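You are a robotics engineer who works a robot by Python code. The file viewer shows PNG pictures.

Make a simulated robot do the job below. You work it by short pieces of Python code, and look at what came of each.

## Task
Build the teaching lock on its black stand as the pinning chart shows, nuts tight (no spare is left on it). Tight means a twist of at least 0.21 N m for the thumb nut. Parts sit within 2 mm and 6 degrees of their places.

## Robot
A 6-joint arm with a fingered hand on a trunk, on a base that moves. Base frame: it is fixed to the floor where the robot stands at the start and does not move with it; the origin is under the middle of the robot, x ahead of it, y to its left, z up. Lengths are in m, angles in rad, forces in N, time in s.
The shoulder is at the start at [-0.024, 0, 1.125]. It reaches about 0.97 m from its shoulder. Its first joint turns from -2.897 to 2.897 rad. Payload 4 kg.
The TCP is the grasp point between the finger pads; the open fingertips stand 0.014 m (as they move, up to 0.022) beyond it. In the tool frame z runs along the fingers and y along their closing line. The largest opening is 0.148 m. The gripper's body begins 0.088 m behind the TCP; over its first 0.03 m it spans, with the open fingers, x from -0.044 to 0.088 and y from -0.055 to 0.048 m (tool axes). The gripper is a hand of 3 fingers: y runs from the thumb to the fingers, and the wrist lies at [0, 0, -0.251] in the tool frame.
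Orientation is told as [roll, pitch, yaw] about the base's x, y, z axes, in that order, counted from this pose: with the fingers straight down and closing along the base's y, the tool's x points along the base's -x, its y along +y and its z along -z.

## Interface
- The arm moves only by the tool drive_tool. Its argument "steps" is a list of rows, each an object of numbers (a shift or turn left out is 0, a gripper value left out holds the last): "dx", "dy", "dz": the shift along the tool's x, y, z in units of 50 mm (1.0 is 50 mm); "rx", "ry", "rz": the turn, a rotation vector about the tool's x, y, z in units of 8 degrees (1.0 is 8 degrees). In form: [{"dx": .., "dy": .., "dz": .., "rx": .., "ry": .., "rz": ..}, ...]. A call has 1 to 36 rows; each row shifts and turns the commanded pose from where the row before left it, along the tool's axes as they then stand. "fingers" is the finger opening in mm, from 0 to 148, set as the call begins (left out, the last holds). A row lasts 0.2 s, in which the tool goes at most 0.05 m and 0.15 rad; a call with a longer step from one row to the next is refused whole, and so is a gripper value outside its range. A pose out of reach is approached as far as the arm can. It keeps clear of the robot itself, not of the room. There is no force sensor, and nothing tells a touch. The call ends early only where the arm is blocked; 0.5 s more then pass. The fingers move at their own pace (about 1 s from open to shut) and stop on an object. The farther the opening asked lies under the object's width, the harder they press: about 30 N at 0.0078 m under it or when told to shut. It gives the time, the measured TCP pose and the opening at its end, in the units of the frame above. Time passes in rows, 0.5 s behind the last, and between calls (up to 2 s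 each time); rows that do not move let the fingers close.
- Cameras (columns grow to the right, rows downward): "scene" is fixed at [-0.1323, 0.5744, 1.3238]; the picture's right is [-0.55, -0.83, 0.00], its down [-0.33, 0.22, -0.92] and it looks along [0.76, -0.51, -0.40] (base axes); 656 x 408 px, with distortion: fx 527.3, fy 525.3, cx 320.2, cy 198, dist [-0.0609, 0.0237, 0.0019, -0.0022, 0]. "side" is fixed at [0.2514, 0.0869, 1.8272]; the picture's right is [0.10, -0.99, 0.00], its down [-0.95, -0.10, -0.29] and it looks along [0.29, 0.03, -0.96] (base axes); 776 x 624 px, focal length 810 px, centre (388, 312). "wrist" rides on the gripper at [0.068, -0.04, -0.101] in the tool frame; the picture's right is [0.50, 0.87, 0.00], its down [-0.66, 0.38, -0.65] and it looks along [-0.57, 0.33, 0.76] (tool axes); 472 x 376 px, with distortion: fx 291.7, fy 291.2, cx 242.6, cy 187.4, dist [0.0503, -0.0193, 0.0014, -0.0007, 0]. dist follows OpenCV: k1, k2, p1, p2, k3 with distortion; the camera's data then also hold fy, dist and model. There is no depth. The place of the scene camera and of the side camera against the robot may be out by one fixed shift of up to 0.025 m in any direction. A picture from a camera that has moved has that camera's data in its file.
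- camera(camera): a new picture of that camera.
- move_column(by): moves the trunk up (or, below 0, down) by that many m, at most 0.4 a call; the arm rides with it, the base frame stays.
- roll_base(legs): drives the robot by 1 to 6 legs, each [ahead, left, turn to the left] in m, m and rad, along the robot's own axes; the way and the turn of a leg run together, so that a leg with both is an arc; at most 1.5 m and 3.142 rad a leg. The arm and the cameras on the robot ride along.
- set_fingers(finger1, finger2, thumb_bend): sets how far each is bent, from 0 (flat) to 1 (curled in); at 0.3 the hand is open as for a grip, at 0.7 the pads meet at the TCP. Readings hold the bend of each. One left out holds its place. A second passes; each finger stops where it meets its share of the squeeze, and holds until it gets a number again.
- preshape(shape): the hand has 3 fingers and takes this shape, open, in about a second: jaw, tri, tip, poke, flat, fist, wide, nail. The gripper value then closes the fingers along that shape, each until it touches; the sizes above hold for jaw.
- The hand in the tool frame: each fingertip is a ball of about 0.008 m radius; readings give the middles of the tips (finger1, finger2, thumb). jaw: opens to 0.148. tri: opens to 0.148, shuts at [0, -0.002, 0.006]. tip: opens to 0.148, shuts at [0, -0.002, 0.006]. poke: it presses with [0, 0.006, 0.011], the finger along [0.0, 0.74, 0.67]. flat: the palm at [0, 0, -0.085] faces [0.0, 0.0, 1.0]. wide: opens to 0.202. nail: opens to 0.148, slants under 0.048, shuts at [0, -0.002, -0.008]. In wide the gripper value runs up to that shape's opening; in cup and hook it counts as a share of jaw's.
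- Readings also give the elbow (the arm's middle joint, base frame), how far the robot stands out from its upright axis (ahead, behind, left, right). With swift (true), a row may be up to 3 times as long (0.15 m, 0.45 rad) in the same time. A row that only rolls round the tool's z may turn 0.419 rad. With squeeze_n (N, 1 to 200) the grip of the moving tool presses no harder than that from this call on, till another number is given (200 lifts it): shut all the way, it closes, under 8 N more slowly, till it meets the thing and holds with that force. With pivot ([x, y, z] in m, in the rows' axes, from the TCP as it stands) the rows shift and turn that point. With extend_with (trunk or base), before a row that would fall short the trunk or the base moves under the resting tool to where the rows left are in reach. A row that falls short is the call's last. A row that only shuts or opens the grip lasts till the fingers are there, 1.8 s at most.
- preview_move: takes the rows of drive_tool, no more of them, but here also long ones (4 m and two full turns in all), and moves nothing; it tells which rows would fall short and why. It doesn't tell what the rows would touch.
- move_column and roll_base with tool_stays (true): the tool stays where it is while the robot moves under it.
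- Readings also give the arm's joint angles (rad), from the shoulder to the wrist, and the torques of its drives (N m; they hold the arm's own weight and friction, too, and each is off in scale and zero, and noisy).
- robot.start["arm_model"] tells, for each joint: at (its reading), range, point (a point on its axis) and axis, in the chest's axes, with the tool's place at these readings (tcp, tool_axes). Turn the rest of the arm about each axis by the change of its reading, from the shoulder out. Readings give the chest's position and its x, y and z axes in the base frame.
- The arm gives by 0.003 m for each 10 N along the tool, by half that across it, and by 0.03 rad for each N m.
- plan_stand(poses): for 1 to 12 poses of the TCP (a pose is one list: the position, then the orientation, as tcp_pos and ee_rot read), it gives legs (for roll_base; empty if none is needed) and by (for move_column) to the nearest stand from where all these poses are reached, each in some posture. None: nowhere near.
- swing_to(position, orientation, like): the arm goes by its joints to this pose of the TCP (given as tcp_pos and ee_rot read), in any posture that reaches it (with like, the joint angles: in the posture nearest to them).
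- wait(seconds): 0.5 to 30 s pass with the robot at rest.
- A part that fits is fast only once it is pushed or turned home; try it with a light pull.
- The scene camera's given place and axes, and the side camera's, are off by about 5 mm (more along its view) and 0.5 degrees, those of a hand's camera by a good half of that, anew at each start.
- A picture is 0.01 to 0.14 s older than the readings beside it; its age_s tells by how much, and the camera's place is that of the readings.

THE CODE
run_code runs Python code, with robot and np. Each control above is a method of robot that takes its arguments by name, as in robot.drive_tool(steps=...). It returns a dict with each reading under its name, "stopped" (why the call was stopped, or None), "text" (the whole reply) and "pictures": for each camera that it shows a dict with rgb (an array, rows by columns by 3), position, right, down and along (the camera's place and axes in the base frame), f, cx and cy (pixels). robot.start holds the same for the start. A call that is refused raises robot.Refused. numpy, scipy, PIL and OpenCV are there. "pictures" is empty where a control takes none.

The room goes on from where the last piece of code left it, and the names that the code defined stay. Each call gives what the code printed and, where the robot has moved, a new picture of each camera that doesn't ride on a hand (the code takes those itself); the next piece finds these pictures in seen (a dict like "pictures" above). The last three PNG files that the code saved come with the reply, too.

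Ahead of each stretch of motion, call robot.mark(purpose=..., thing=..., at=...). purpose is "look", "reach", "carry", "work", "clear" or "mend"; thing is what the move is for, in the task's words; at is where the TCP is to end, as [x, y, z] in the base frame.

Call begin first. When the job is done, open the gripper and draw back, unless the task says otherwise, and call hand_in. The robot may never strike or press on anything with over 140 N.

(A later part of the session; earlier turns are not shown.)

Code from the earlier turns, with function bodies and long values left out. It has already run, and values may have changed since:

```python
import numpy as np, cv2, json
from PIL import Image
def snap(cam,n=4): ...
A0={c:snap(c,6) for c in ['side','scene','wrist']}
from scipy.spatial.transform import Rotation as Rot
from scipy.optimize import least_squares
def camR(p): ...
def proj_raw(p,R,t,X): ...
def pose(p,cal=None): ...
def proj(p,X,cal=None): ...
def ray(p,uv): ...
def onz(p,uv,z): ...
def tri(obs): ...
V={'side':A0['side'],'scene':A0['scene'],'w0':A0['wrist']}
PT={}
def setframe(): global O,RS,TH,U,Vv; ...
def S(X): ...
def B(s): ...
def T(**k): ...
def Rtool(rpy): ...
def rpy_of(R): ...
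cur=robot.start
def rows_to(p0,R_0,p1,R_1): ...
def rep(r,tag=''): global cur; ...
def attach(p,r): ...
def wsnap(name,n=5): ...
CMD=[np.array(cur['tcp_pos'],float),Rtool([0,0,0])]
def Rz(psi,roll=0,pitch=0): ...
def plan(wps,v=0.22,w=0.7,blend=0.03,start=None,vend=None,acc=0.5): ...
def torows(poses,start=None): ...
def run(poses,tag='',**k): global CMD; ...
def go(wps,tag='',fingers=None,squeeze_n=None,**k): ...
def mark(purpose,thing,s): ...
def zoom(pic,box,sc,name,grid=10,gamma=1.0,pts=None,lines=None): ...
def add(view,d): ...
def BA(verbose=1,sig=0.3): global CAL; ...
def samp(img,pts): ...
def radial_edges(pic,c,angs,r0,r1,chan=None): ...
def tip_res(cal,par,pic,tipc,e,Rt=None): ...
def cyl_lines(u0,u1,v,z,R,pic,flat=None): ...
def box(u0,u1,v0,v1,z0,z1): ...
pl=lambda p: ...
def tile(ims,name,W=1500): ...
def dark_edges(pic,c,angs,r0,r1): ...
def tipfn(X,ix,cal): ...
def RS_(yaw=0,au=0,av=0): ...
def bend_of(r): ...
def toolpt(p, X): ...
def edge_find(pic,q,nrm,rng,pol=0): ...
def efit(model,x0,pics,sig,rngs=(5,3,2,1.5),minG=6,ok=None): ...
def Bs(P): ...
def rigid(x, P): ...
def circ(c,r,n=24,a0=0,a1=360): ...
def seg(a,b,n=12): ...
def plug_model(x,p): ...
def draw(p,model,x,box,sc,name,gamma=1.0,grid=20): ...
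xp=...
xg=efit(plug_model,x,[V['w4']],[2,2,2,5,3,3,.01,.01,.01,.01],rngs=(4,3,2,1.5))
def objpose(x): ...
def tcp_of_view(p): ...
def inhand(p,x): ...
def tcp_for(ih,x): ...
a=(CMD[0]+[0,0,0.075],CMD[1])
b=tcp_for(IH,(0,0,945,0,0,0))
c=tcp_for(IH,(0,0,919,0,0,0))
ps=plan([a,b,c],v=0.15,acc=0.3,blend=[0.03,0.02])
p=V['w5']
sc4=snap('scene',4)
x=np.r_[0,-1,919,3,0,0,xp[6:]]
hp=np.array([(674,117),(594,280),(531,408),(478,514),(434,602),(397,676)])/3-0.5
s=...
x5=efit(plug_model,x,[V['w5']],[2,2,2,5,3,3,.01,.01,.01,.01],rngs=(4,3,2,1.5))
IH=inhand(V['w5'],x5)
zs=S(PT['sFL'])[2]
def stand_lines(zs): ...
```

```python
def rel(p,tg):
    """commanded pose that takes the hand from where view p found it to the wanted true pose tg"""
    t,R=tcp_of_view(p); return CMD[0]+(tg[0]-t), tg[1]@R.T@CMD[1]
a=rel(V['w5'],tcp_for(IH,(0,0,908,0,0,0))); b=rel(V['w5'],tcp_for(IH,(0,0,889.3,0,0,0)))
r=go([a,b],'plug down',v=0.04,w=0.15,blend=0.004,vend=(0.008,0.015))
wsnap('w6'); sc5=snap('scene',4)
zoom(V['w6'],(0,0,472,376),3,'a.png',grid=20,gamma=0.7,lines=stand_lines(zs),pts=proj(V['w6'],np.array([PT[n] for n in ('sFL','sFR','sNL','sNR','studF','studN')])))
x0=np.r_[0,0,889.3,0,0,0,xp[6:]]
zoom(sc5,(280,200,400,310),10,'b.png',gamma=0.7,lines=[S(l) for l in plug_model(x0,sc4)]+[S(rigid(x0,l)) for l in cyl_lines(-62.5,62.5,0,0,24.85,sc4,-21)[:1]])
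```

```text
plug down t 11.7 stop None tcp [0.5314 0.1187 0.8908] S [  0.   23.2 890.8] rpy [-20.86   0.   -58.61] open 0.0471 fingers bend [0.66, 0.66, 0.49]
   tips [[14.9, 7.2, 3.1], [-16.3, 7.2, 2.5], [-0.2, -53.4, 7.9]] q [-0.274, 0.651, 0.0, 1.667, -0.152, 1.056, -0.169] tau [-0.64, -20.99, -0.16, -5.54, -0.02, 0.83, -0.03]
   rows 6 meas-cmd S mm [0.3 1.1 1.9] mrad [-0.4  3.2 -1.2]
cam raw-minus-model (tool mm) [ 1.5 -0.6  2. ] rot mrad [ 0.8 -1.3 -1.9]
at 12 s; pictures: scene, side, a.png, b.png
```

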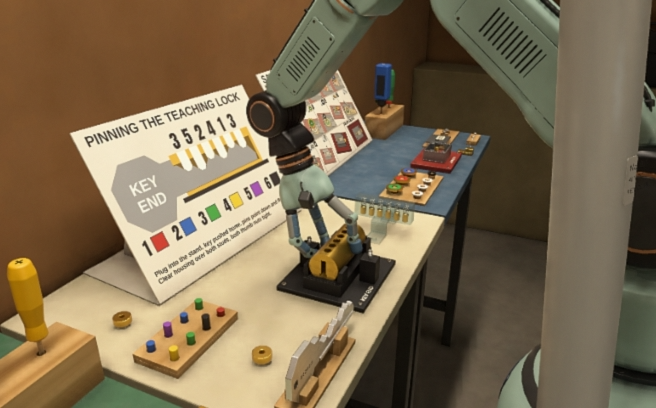

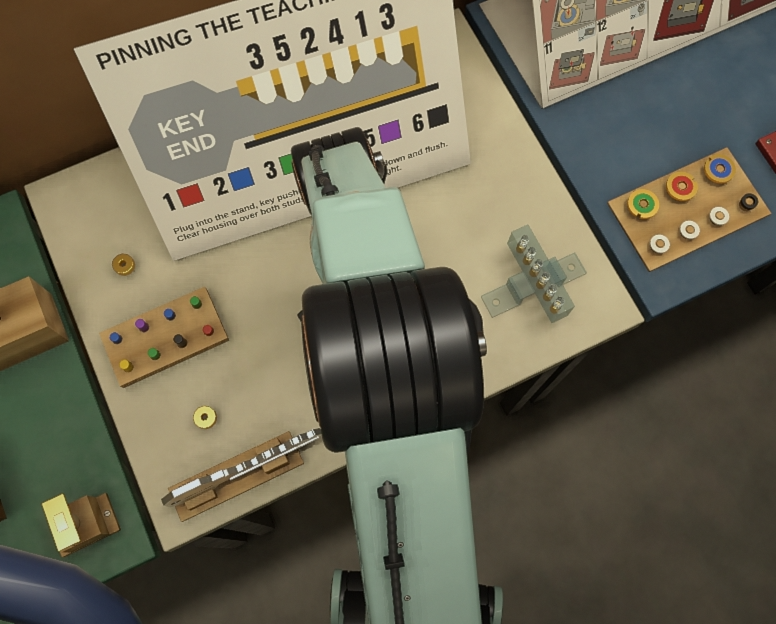

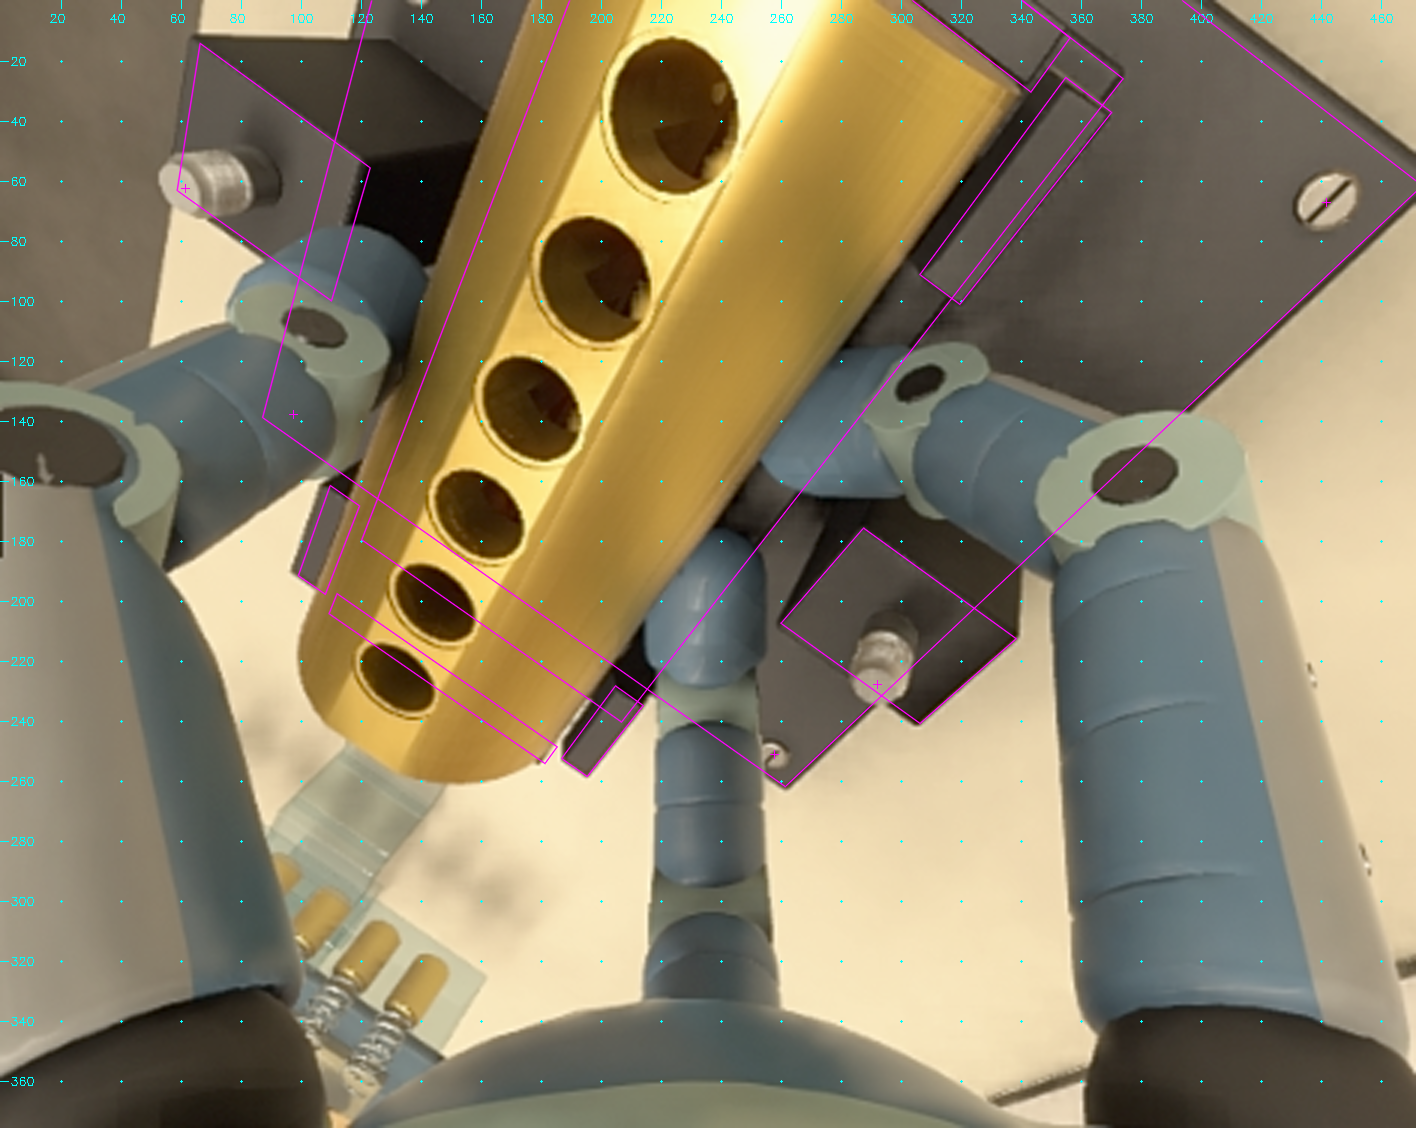

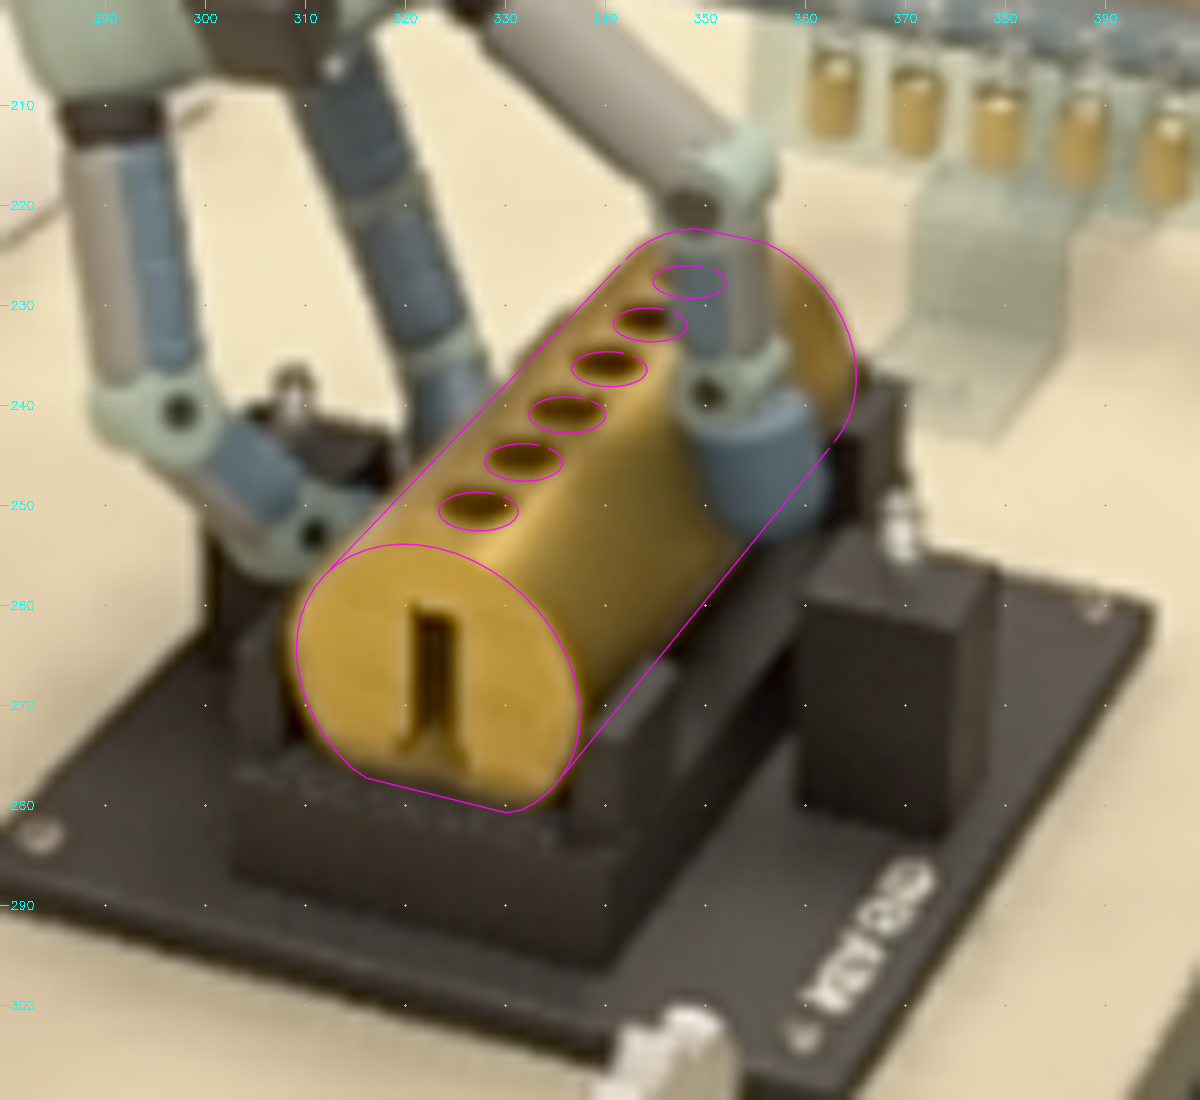

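```python
def stud_top(p,name,r=2.6):
    c=S(PT[name]); m=lambda x,p:[Bs(circ((x[0],x[1],c[2]),x[2],24))]
    return m
p=V['w6']
tile([zoom(p,(45,35,105,85),10,None),zoom(p,(420,45,465,90),10,None),zoom(p,(245,200,315,265),10,None)],'a.png')
```

```text
at 12 s; pictures: a.png
```

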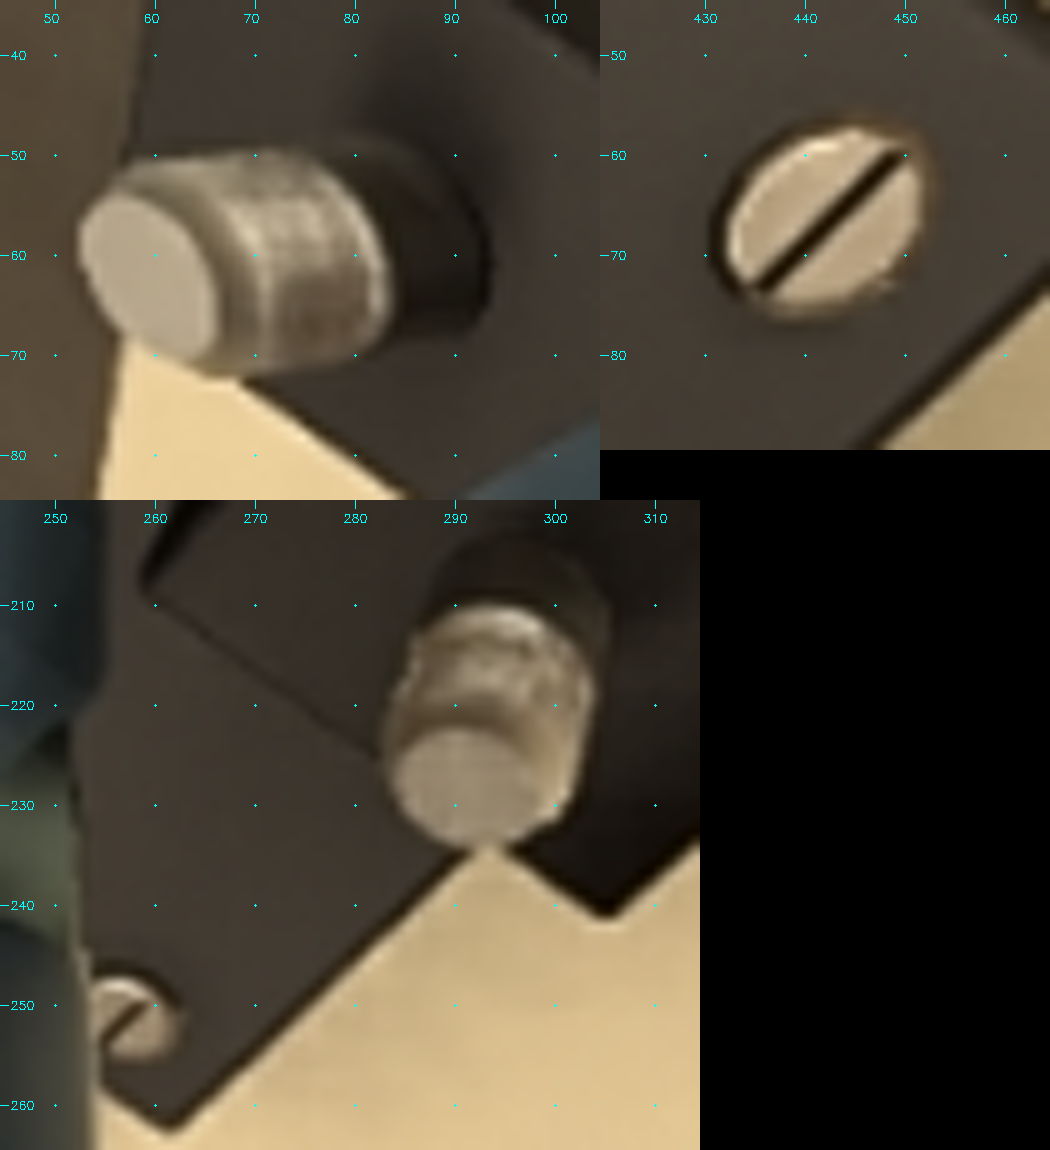

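```python
add('w6',dict(studN=(59.2,62.0),sFL=(442.2,66.6),studF=(291.2,228.2),sFR=(256.8,251.7)))
BA(1)
x6=efit(plug_model,np.r_[0,0.5,890,0,0,0,xp[6:]],[V['w6']],[2,2,2,5,3,3,.01,.01,.01,.01],rngs=(5,3,2,1.5))
print(inhand(V['w6'],x6)[0]*1000, S(PT['sFL']),S(PT['studN']),S(PT['studF']))
x6s=efit(plug_model,x6,[sc5],[2,2,2,.01,.01,.01,.01,.01,.01,.01],rngs=(2,1.5),ok=lambda p,q:~((q[:,0]>346)&(q[:,0]<362)))
# keyway on the plug's face, from the scene and wrist pictures
def onu(p,uv,u):
    t,d=ray(p,uv); t=S(t); d=d@RS; return np.squeeze(t+d*((u-t[0])/d[:,0])[:,None])
print('keyway in stand',onu(sc5,[(320.8,260.3),(325.2,261.2),(320.8,272),(324.8,272.8),(318.8,276),(326.6,277.6)],x6[0]-62.45)-x6[:3])
zoom(sc5,(305,245,345,290),24,'a.png',gamma=0.8,grid=5)
zoom(sc4,(305,230,345,270),24,'b.png',gamma=0.8,grid=5)
```

```text
frame [0.5115 0.1065 0.    ] [31.5518 31.5407]
cost 38.881064516510634 {'side': array([  2.3,  -0.3, -10.1,   6.2,   9.5,  -2. ]), 'scene': array([ 2.4, -9.3, 10.5,  0.1,  2.5,  0.7]), 'wrist': array([ 1.7,  1.6, -0.7, -1.8,  3.5, -0.4])} sd wrist [0.4 0.4 0.6 1.8 1.8 1.9]
w0 tcp corr [-0.2 -0.3  0.1] [ 0.3  1.  -1.1] rms 0.13 max 0.5
w1 tcp corr [0.3 0.2 0.2] [ 0.4 -0.8 -0.5] rms 0.13 max 0.4
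w2 tcp corr [ 0.2 -1.   0.2] [-0.7  0.9  1.9] rms 0.33 max 0.9
w3 tcp corr [-0.9  0.2  0.2] [-0.1 -0.1  0.9] rms 0.11 max 0.3
w5 tcp corr [0.7 0.8 0.4] [ 1.  -0.8  0.2] rms 0.1 max 0.3
w6 tcp corr [ 0.1  0.2 -0.6] [-0.5  0.3 -0.1] rms 0.1 max 0.2
efit [  0.02  -0.37 890.06  -0.4    0.11   0.01  24.85  23.32   6.37  62.45] n 234 med 0.14 sd [0.08 0.04 0.09 0.1  0.07 0.04 0.01 0.01 0.01 0.01]
[  0.0754 -22.2937   8.6466] [-72.8124  67.5868 848.2604] [ -0.2374 -55.649  903.8455] [ -0.2176  55.4102 903.6603]
efit [  1.23   0.58 889.9   -0.4    0.11   0.01  24.85  23.32   6.37  62.45] n 182 med 0.22 sd [1.65 0.69 0.96 0.01 0.01 0.01 0.01 0.01 0.01 0.01]
keyway in stand [[-62.45     4.4478  12.3298]
 [-62.45    -3.2174  12.5686]
 [-62.45     4.4169  -9.3618]
 [-62.45    -2.6275  -9.0373]
 [-62.45     7.9585 -17.8185]
 [-62.45    -5.8361 -17.205 ]]
at 12 s; pictures: a.png, b.png
```

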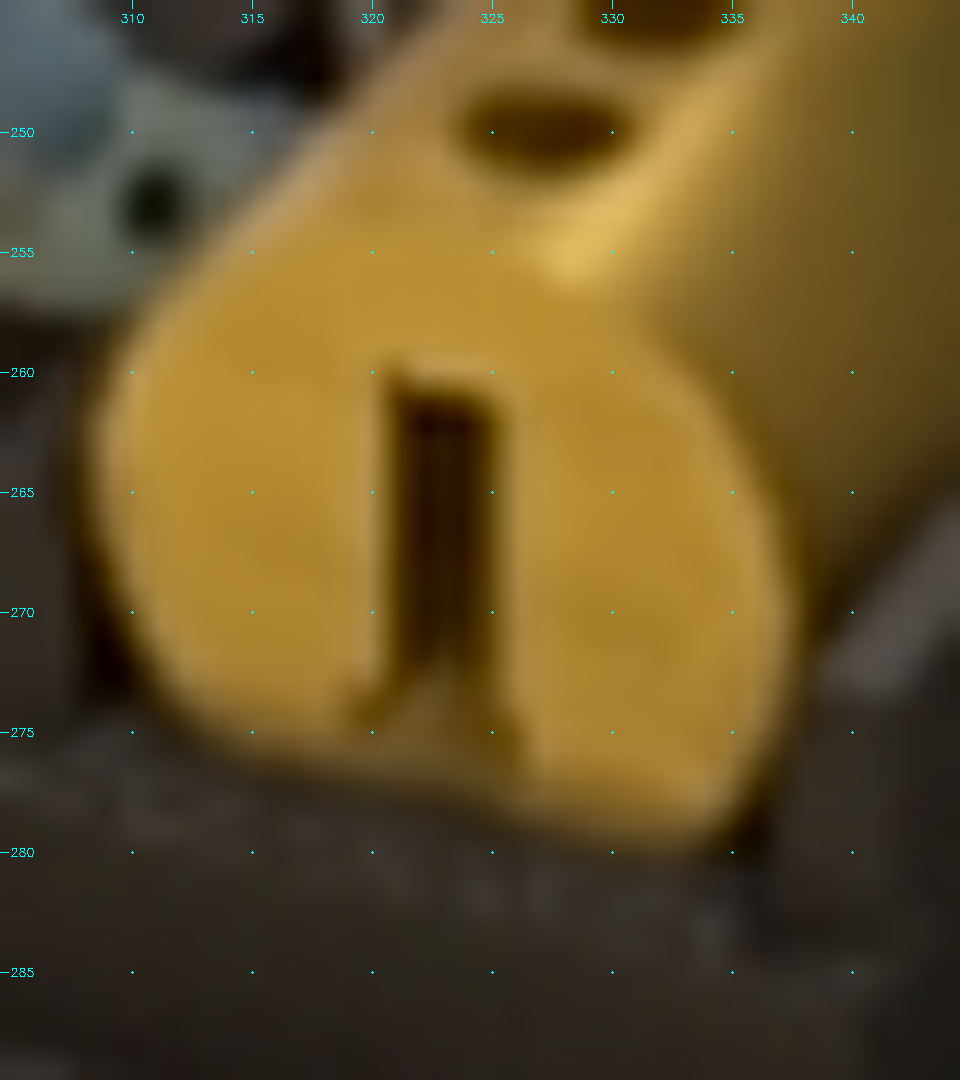

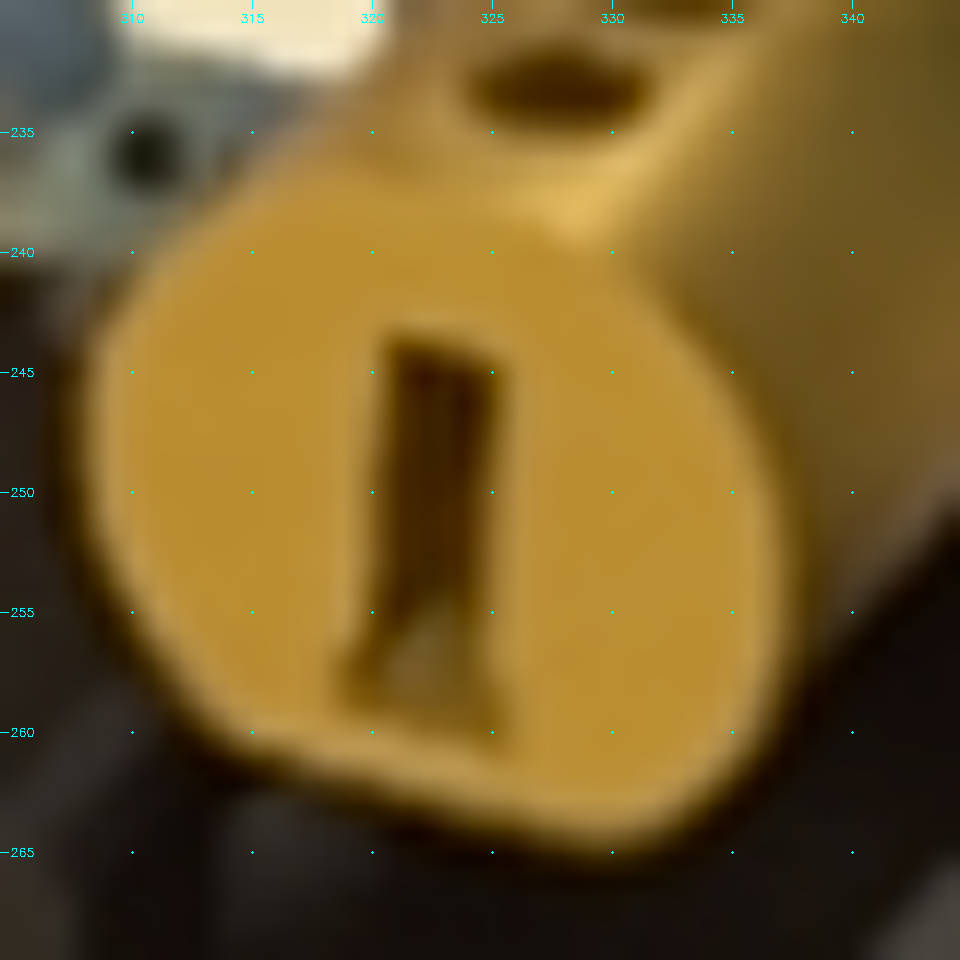

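```python
# chart plane
cTL=tri([(V['side'],np.array((74.8,48.0))),(V['scene'],np.array((70.3,132.5)))]); print('chart TL',S(cTL),S(PT['chartL']),S(PT['chartR']))
ex=PT['chartR']-PT['chartL']; ex/=np.linalg.norm(ex); ey=cTL-PT['chartL']; ey-=ex*(ey@ex); ey/=np.linalg.norm(ey)
gx,gy=np.meshgrid(np.arange(0,0.42,0.0003),np.arange(0.25,0.06,-0.0003))
Xg=PT['chartL']+gx[...,None]*ex+gy[...,None]*ey
q=proj(V['side'],Xg.reshape(-1,3)).reshape(gx.shape+(2,)).astype(np.float32)
ch=cv2.remap(V['side']['rgb'],q[...,0],q[...,1],cv2.INTER_CUBIC); Image.fromarray(ch).save('a.png')
print('key flats',[T(side=a,w0=b,w1=c)[0] for a,b,c in [((309.2,434.0),(328.0,113.0),(379.2,29.8)),((295.2,440.2),(342.0,114.6),(397.2,29.8)),((281.8,447.2),(353.4,111.4),(410.2,27.8)),((267.2,453.4),(367.6,112.8),(428,27.8)),((253.8,460.3),(378.9,110.0),(440.3,25.8)),((239.0,467.4),(393.1,110.8),(458.3,25.8))]])
print('key bow',T(side=(173.6,497.2),scene=(297.4,356.8)),T(side=(200.6,484.3),scene=(308.6,341.0)),T(side=(163.0,504.8),scene=(291.0,379.0)),T(side=(160.4,499.2),scene=(284.7,378.0)),T(side=(171.0,491.3),scene=(291.8,355.7)))
print('rib',T(side=(229.5,478.8),scene=(320.0,358.0),w0=(401.5,103.2)),T(side=(318.3,436.2),w0=(321.0,106.0)))
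print('rack block',T(side=(189.0,509.3),scene=(305.5,396.0)),T(side=(214.8,495.8),scene=(317.8,377.0)),T(side=(263.8,472.3),scene=(339.6,339.7)))
zoom(V['w1'],(355,0,472,50),12,'b.png')
```

```text
chart TL [-184.2538  369.246  1101.9353] [-199.6816  223.4576  839.6317] [217.2102 180.6718 839.597 ]
key flats [array([-131. ,  -69.4,  882.3]), array([-148.6,  -70.3,  890. ]), array([-166.5,  -70. ,  881.9]), array([-184.3,  -70.3,  887.5]), array([-202.3,  -69.8,  879.6]), array([-220.4,  -70.2,  883.8])]
key bow (array([-294.8,  -73.8,  915.7]), [[-0.2, -0.2], [0.3, 0.1]]) (array([-262.9,  -73.2,  914.9]), [[-0.4, -0.5], [0.6, 0.2]]) (array([-312.1,  -73.6,  896.7]), [[0.1, 0.1], [-0.1, -0.0]]) (array([-312.8,  -66.1,  895.8]), [[-0.1, -0.1], [0.1, 0.0]]) (array([-295.2,  -66.6,  915. ]), [[-0.1, -0.1], [0.2, 0.0]])
rib (array([-236.7,  -74.8,  869.5]), [[0.2, 0.0], [-0.4, -0.2], [0.1, -0.3]]) (array([-122.6,  -74.3,  869.8]), [[0.0, -0.0], [0.0, -0.0]])
rack block (array([-294.6,  -84.2,  859.3]), [[-0.5, -0.6], [0.7, 0.2]]) (array([-261.1,  -83.9,  861.1]), [[-0.1, -0.1], [0.1, 0.0]]) (array([-197.4,  -85.9,  873.7]), [[0.0, 0.1], [-0.1, -0.0]])
at 12 s; pictures: a.png, b.png
```

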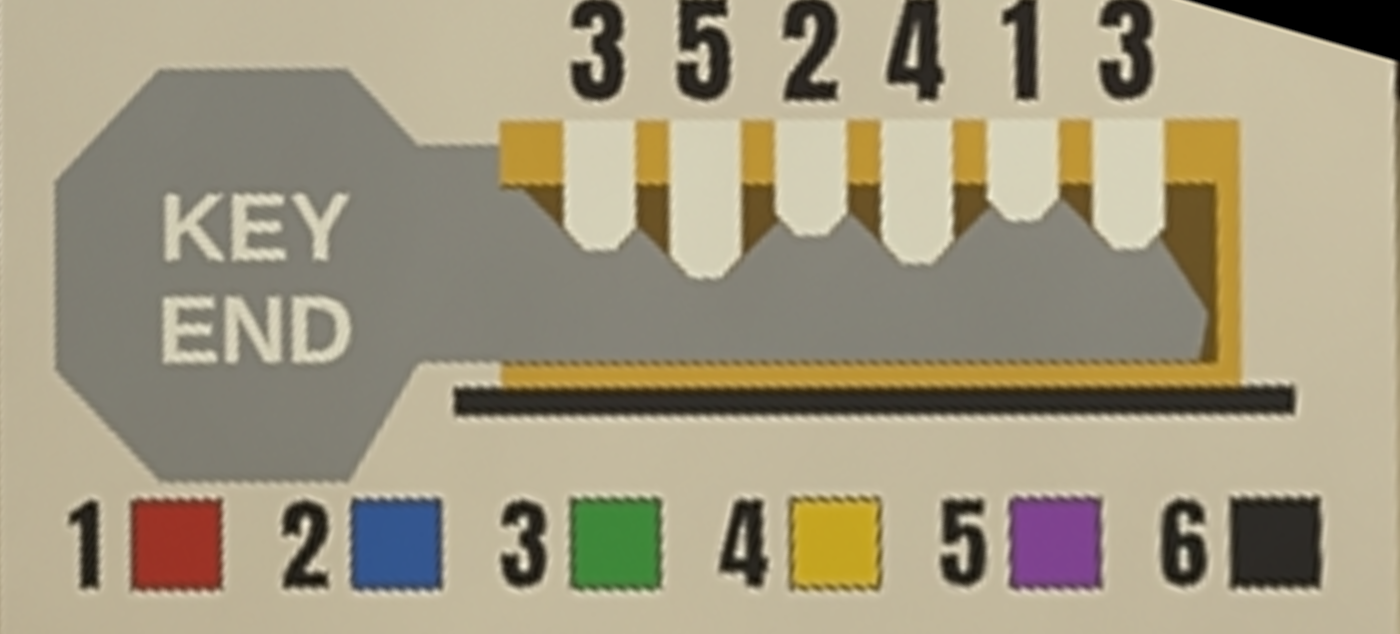

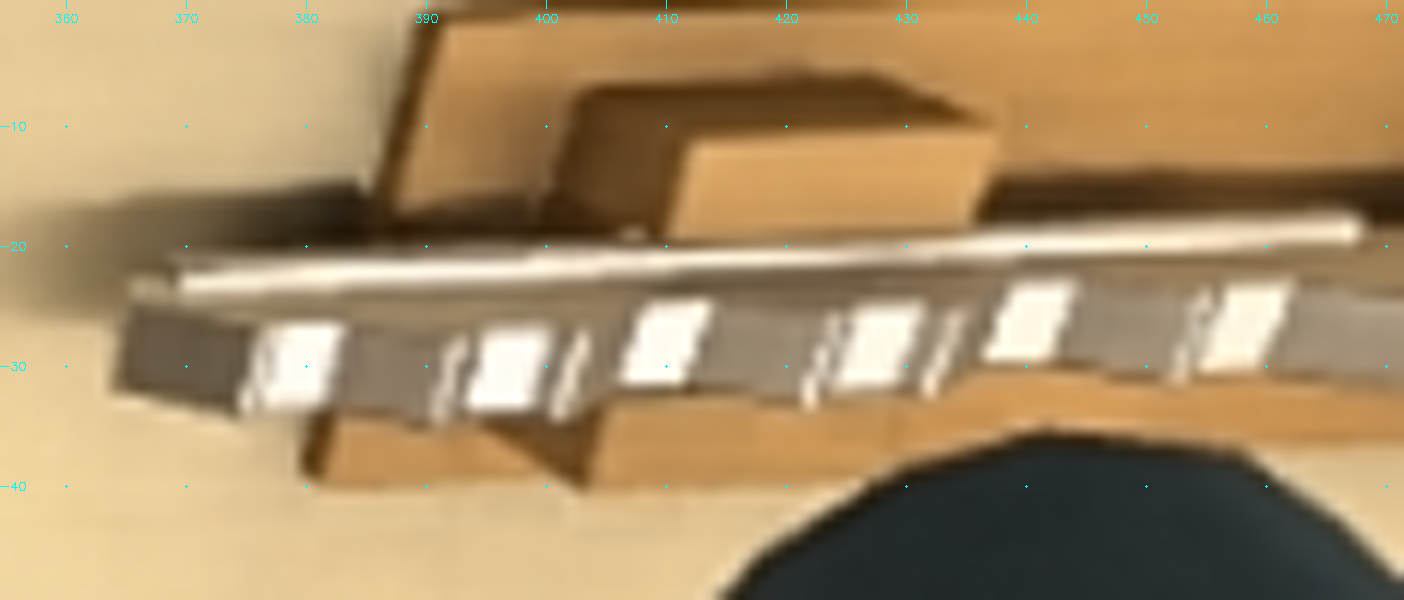

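```python
mark('clear','plug',(0,35,945))
r=robot.set_fingers(finger1=0.55,finger2=0.55,thumb_bend=0.43); rep(r,'release plug')
wsnap('w7')
zoom(V['w7'],(0,0,472,376),3,'a.png',grid=20,gamma=0.8,lines=[S(l) for l in plug_model(x6,V['w7'])],pts=proj(V['w7'],np.array([PT[n] for n in ('sFL','sFR','sNL','sNR','studF','studN')])))
```

```text
release plug t 13.1 stop None tcp [0.5321 0.1187 0.8936] S [  0.4  23.9 893.6] rpy [-20.8   -0.17 -58.73] open 0.0671 fingers bend [0.55, 0.55, 0.44]
   tips [[30.0, 16.0, 7.7], [-30.7, 17.6, 5.7], [0.1, -58.6, 6.9]] q [-0.274, 0.648, 0.0, 1.662, -0.15, 1.061, -0.169] tau [-0.08, -15.83, -0.05, -2.69, -0.09, -0.04, -0.06]
cam raw-minus-model (tool mm) [-0.8 -1.   0.6] rot mrad [ 0.6  2.9 -1.3]
at 13 s; pictures: scene, side, a.png
```

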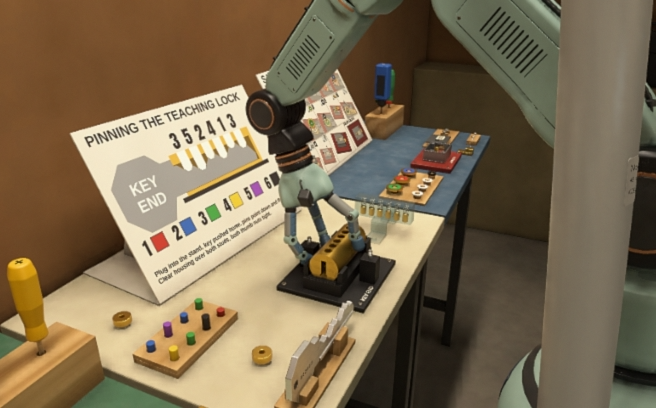

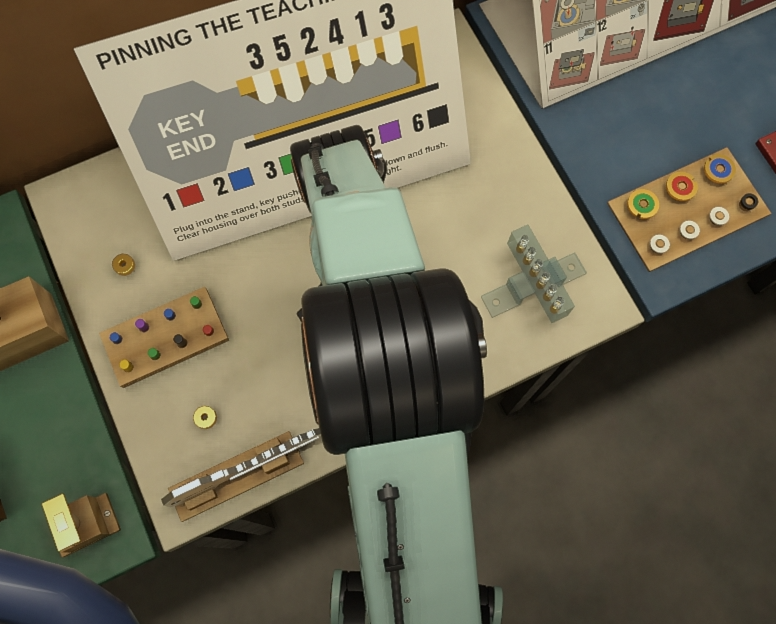

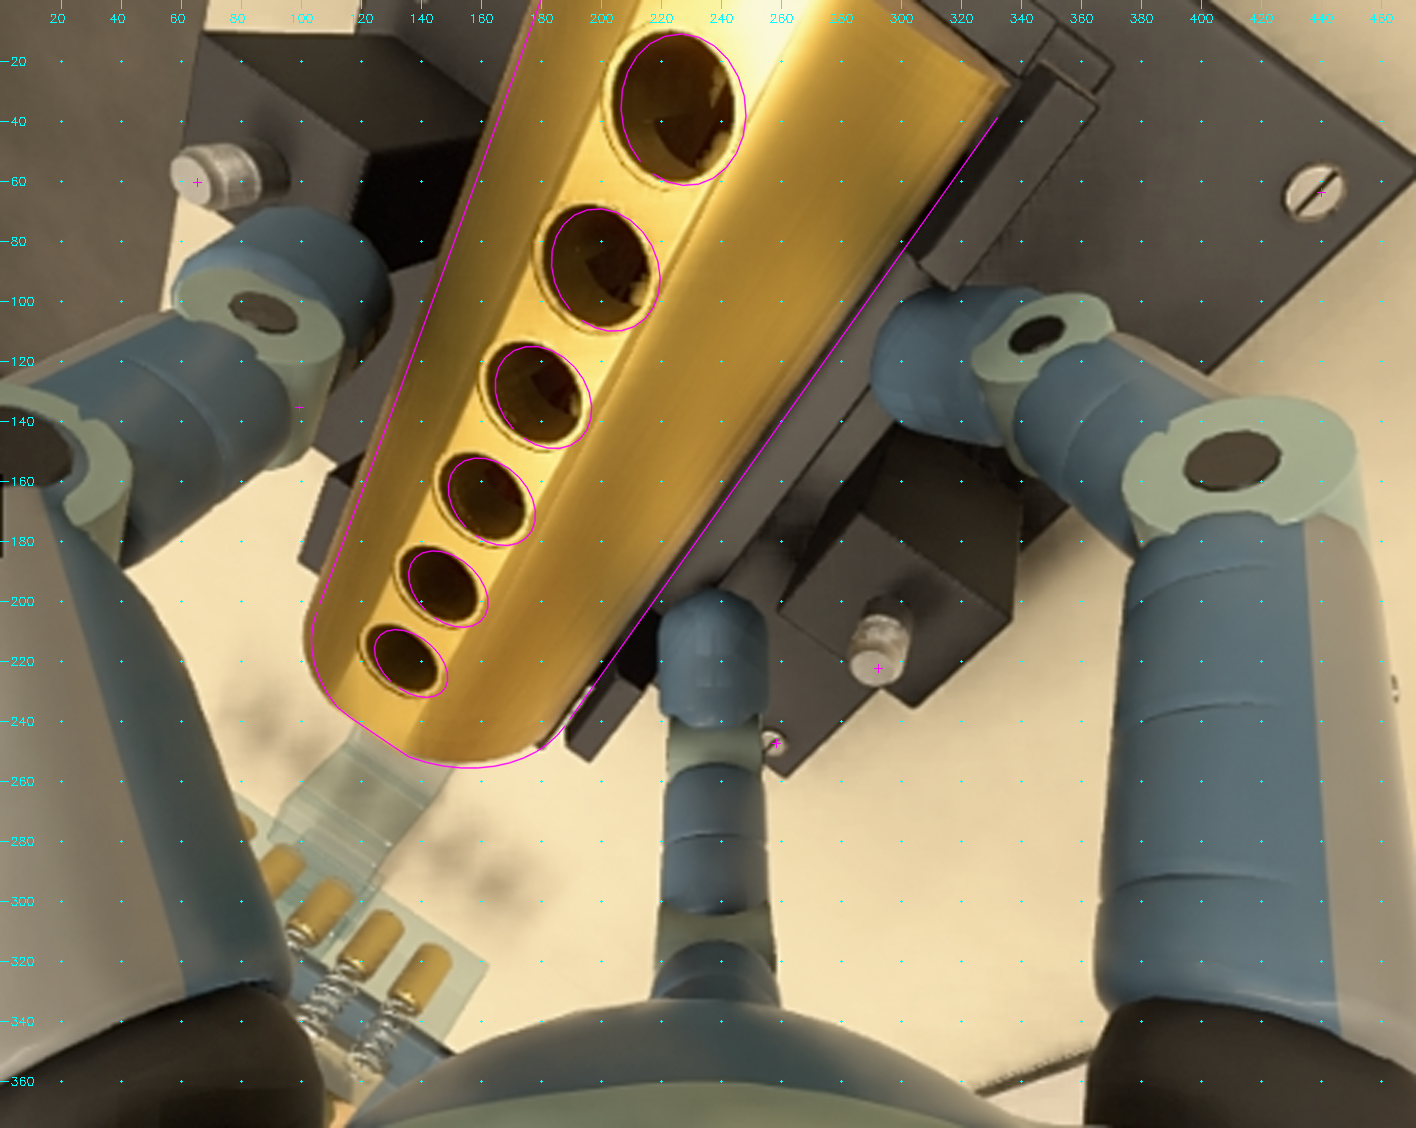

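```python
import re
def pv_tips(rows):
    t=robot.preview_move(steps=rows)['text']; return np.array(json.loads(t.split('(base frame):')[1].strip().splitlines()[0]))
def cmd_probe():
    # where preview says the tool's rows start from (its mm rounding is dithered away)
    rng=np.random.default_rng(0); tips=np.array(cur['fingertips']); Q=[];Y=[]
    for i in range(14):
        d=rng.uniform(-1,1,3)*(0.02 if i<4 else 0.35)
        y=pv_tips([dict(dx=d[0]/0.05,dy=d[1]/0.05,dz=d[2]/0.05)]); Q.append(d+tips.mean(0)); Y.append(y.mean(0))
    Q=np.array(Q);Y=np.array(Y); R,_=Rot.align_vectors(Y-Y.mean(0),Q-Q.mean(0)); R=R.as_matrix(); t=Y.mean(0)-R@Q.mean(0)
    return t,R
t,R=cmd_probe()
print('probe',S(t),np.degrees(rpy_of(R)),'\nCMD',S(CMD[0]),np.degrees(rpy_of(CMD[1])),'\nmeas',S(cur['tcp_pos']),np.degrees(cur['ee_rot']))
```

```text
probe [  0.4539  21.9357 889.8073] [-20.8215  -0.2112 -58.4796] 
CMD [ -0.2609  22.2456 888.8526] [-20.8351  -0.1846 -58.5428] 
meas [  0.4009  23.9466 893.6   ] [-20.7984  -0.1719 -58.7282]
at 13 s; pictures: scene, side
```

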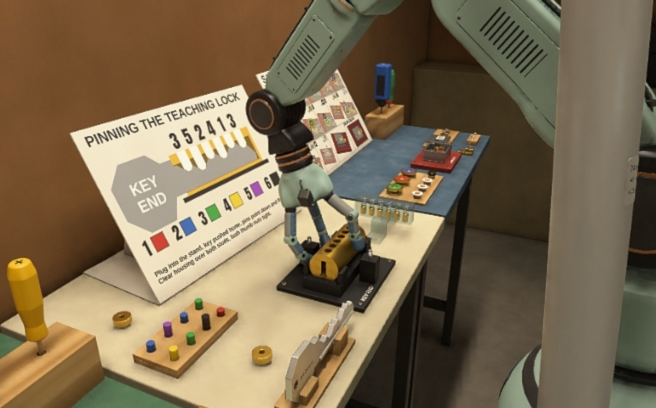

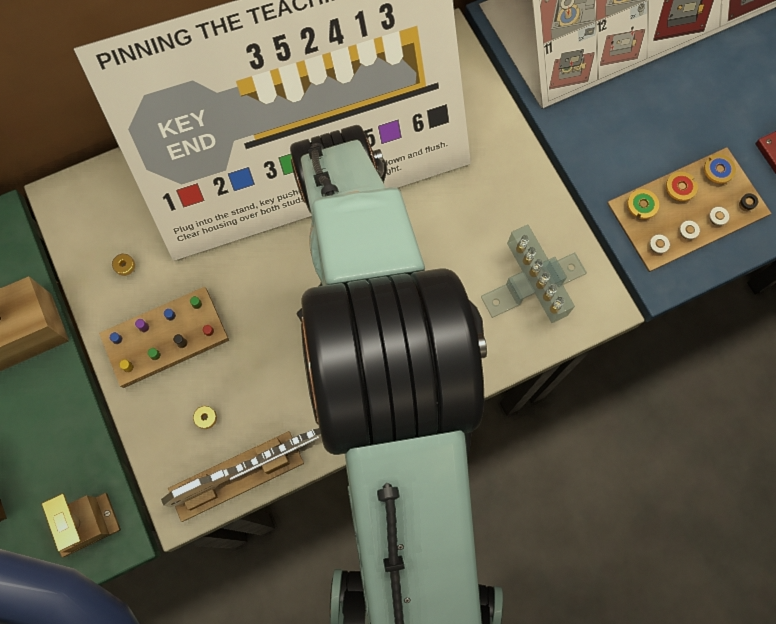

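```python
CMD=[t+np.array([0,0,0.0]),R]
a=(CMD[0]+B((0,8,55))-B((0,0,0)),CMD[1])
b=(B((-279.5,-66,965)),RS_()); c=(B((-279.5,-66,940)),RS_())
ps=plan([a,b,c],v=0.2,acc=0.35,blend=[0.025,0.02])
print(robot.preview_move(steps=torows(ps))['text'])
mark('reach','key',(-279.5,-66,888))
r=run(ps,'hover key')
wsnap('w8')
KP=np.array([(-76,-18.5),(-76,13.5),(-58,32.8),(-25.8,32.8),(-14.2,19.8),(0,19.8),(0,12.6),(3,12.6),(14,1.9),(20,1.9),(23.3,5.2),(32,-3),(38,-3),(47.5,6.5),(50,4.3),(56,4.3),(59.4,7.8),(68,-0.5),(74,-0.5),(83.5,9),(86,6.8),(92,6.8),(95.5,10.3),(104,1.9),(110,1.9),(112.8,4.5),(120.8,-9.2),(119.5,-17),(-14.2,-17),(-25.8,-37.7),(-58,-37.7),(-76,-18.5)])
def key_lines(x,t=3.3):
    L=[np.c_[KP[:,0],np.full(len(KP),s*t),KP[:,1]] for s in(-1,1)]+[np.array([(a,-t,b),(a,t,b)]) for a,b in KP]
    return [S(rigid(np.array(x,float),l)) for l in L]
xk=np.array([-237.4,-70,882.5,0,0,0])
zoom(V['w8'],(0,0,472,376),3,'a.png',grid=20,lines=key_lines(xk))
zoom(A0['scene'],(260,290,370,408),10,'b.png',lines=key_lines(xk))
```

```text
every row is in reach
fingertips at the last pose, as now bent (base frame): [[0.308, 0.345, 0.933], [0.34, 0.293, 0.933], [0.259, 0.28, 0.933]]
hover key t 16.2 stop None tcp [0.3098 0.3108 0.9406] S [-279.6  -65.   940.6] rpy [  0.     0.06 -58.38] open 0.0668 fingers bend [0.55, 0.55, 0.45]
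   tips [[30.6, 17.9, 5.4], [-31.5, 18.7, 4.9], [0.0, -58.4, 6.2]] q [-0.939, 0.246, 0.0, 2.272, -0.201, 0.555, 0.557] tau [-0.72, -12.74, 0.16, -4.08, 0.06, -0.1, -0.03]
   rows 13 meas-cmd S mm [-0.1  1.   0.6] mrad [-0.   1.   1.2]
cam raw-minus-model (tool mm) [ 0.1 -0.5 -1.7] rot mrad [ 1.5 -0.9  0.8]
at 16 s; pictures: scene, side, a.png, b.png
```

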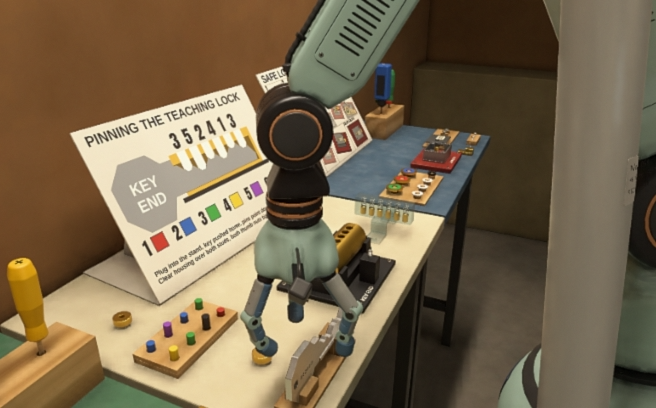

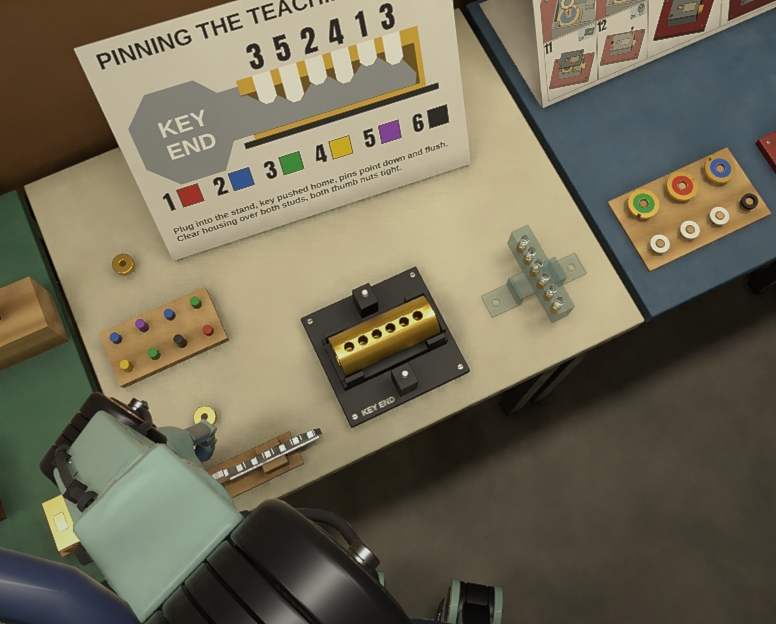

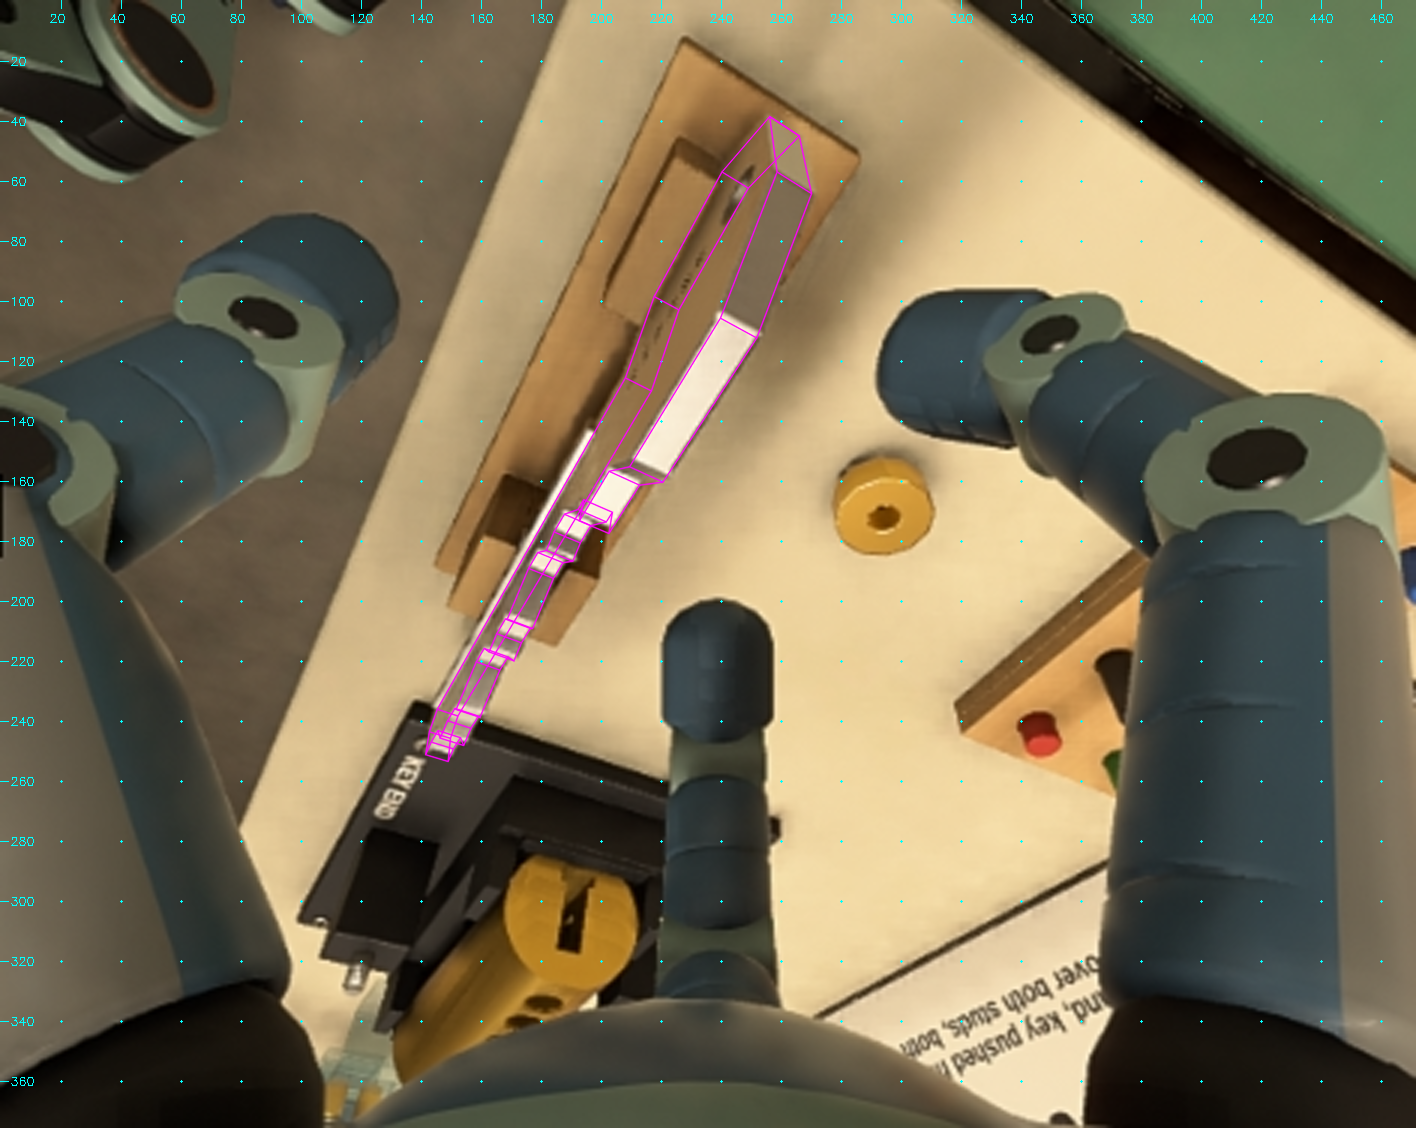

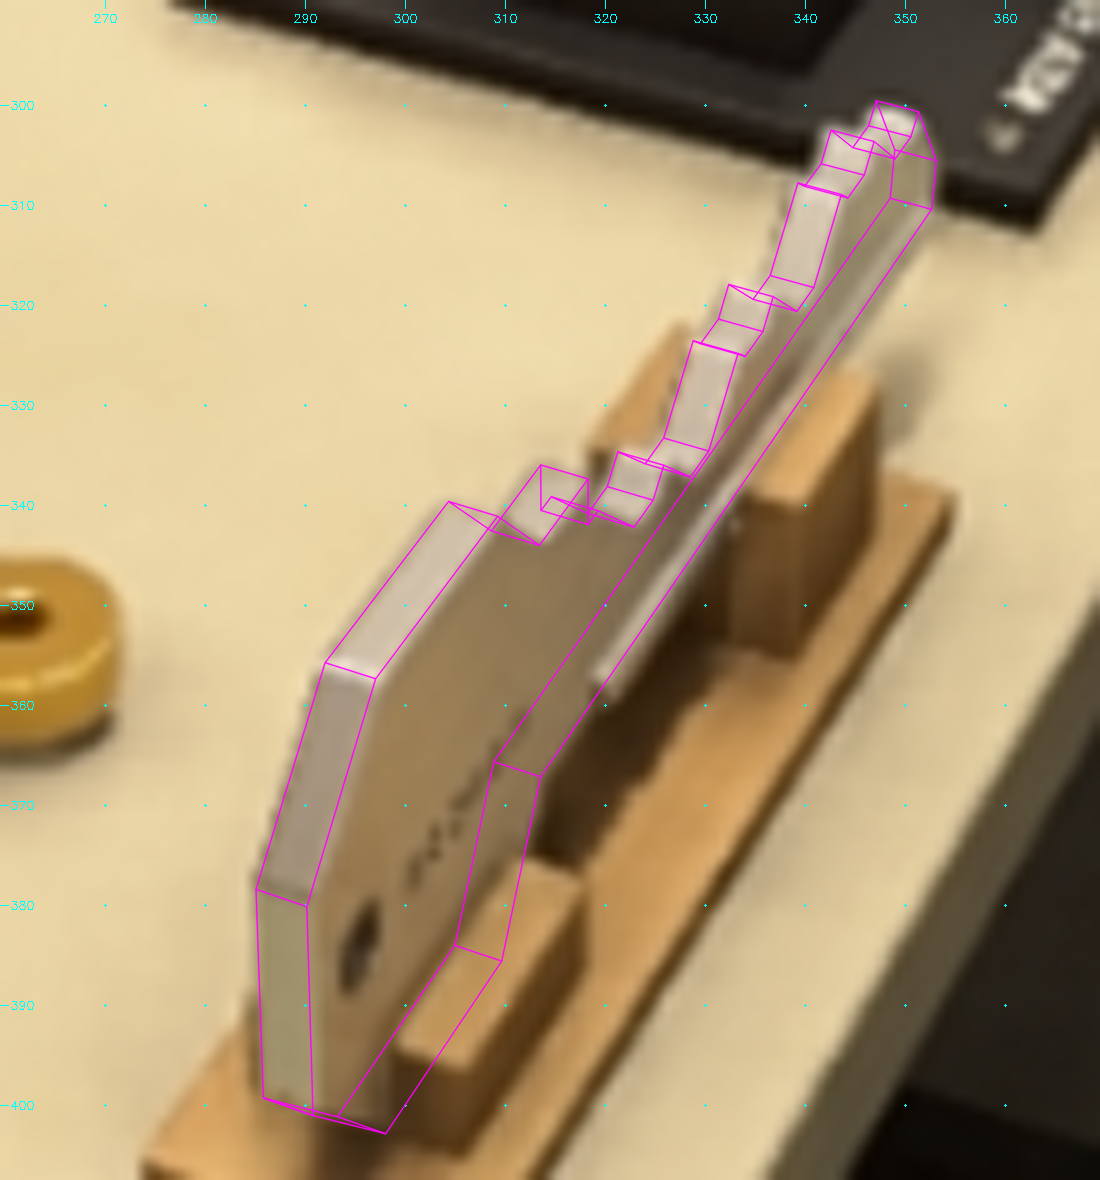

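```python
p=V['w8']; sd1=snap('side',4)
tile([zoom(p,(130,130,230,262),7,None),zoom(p,(270,145,370,260),7,None)],'a.png')
zoom(p,(90,235,230,350),10,'b.png',gamma=0.8)
zoom(sd1,(315,280,455,400),10,'c.png',gamma=0.8,lines=[S(l) for l in plug_model(x6,sd1)])
def onv(p,uv,v):
    t,d=ray(p,uv); t=S(t); d=d@RS; return np.squeeze(t+d*((v-t[1])/d[:,1])[:,None])
print('bow hole',onv(V['scene'],[(295.4,384)],-73.6)-xk[:3])
```

```text
bow hole [-64.091   -3.6     -2.3753]
at 16 s; pictures: a.png, b.png, c.png
```

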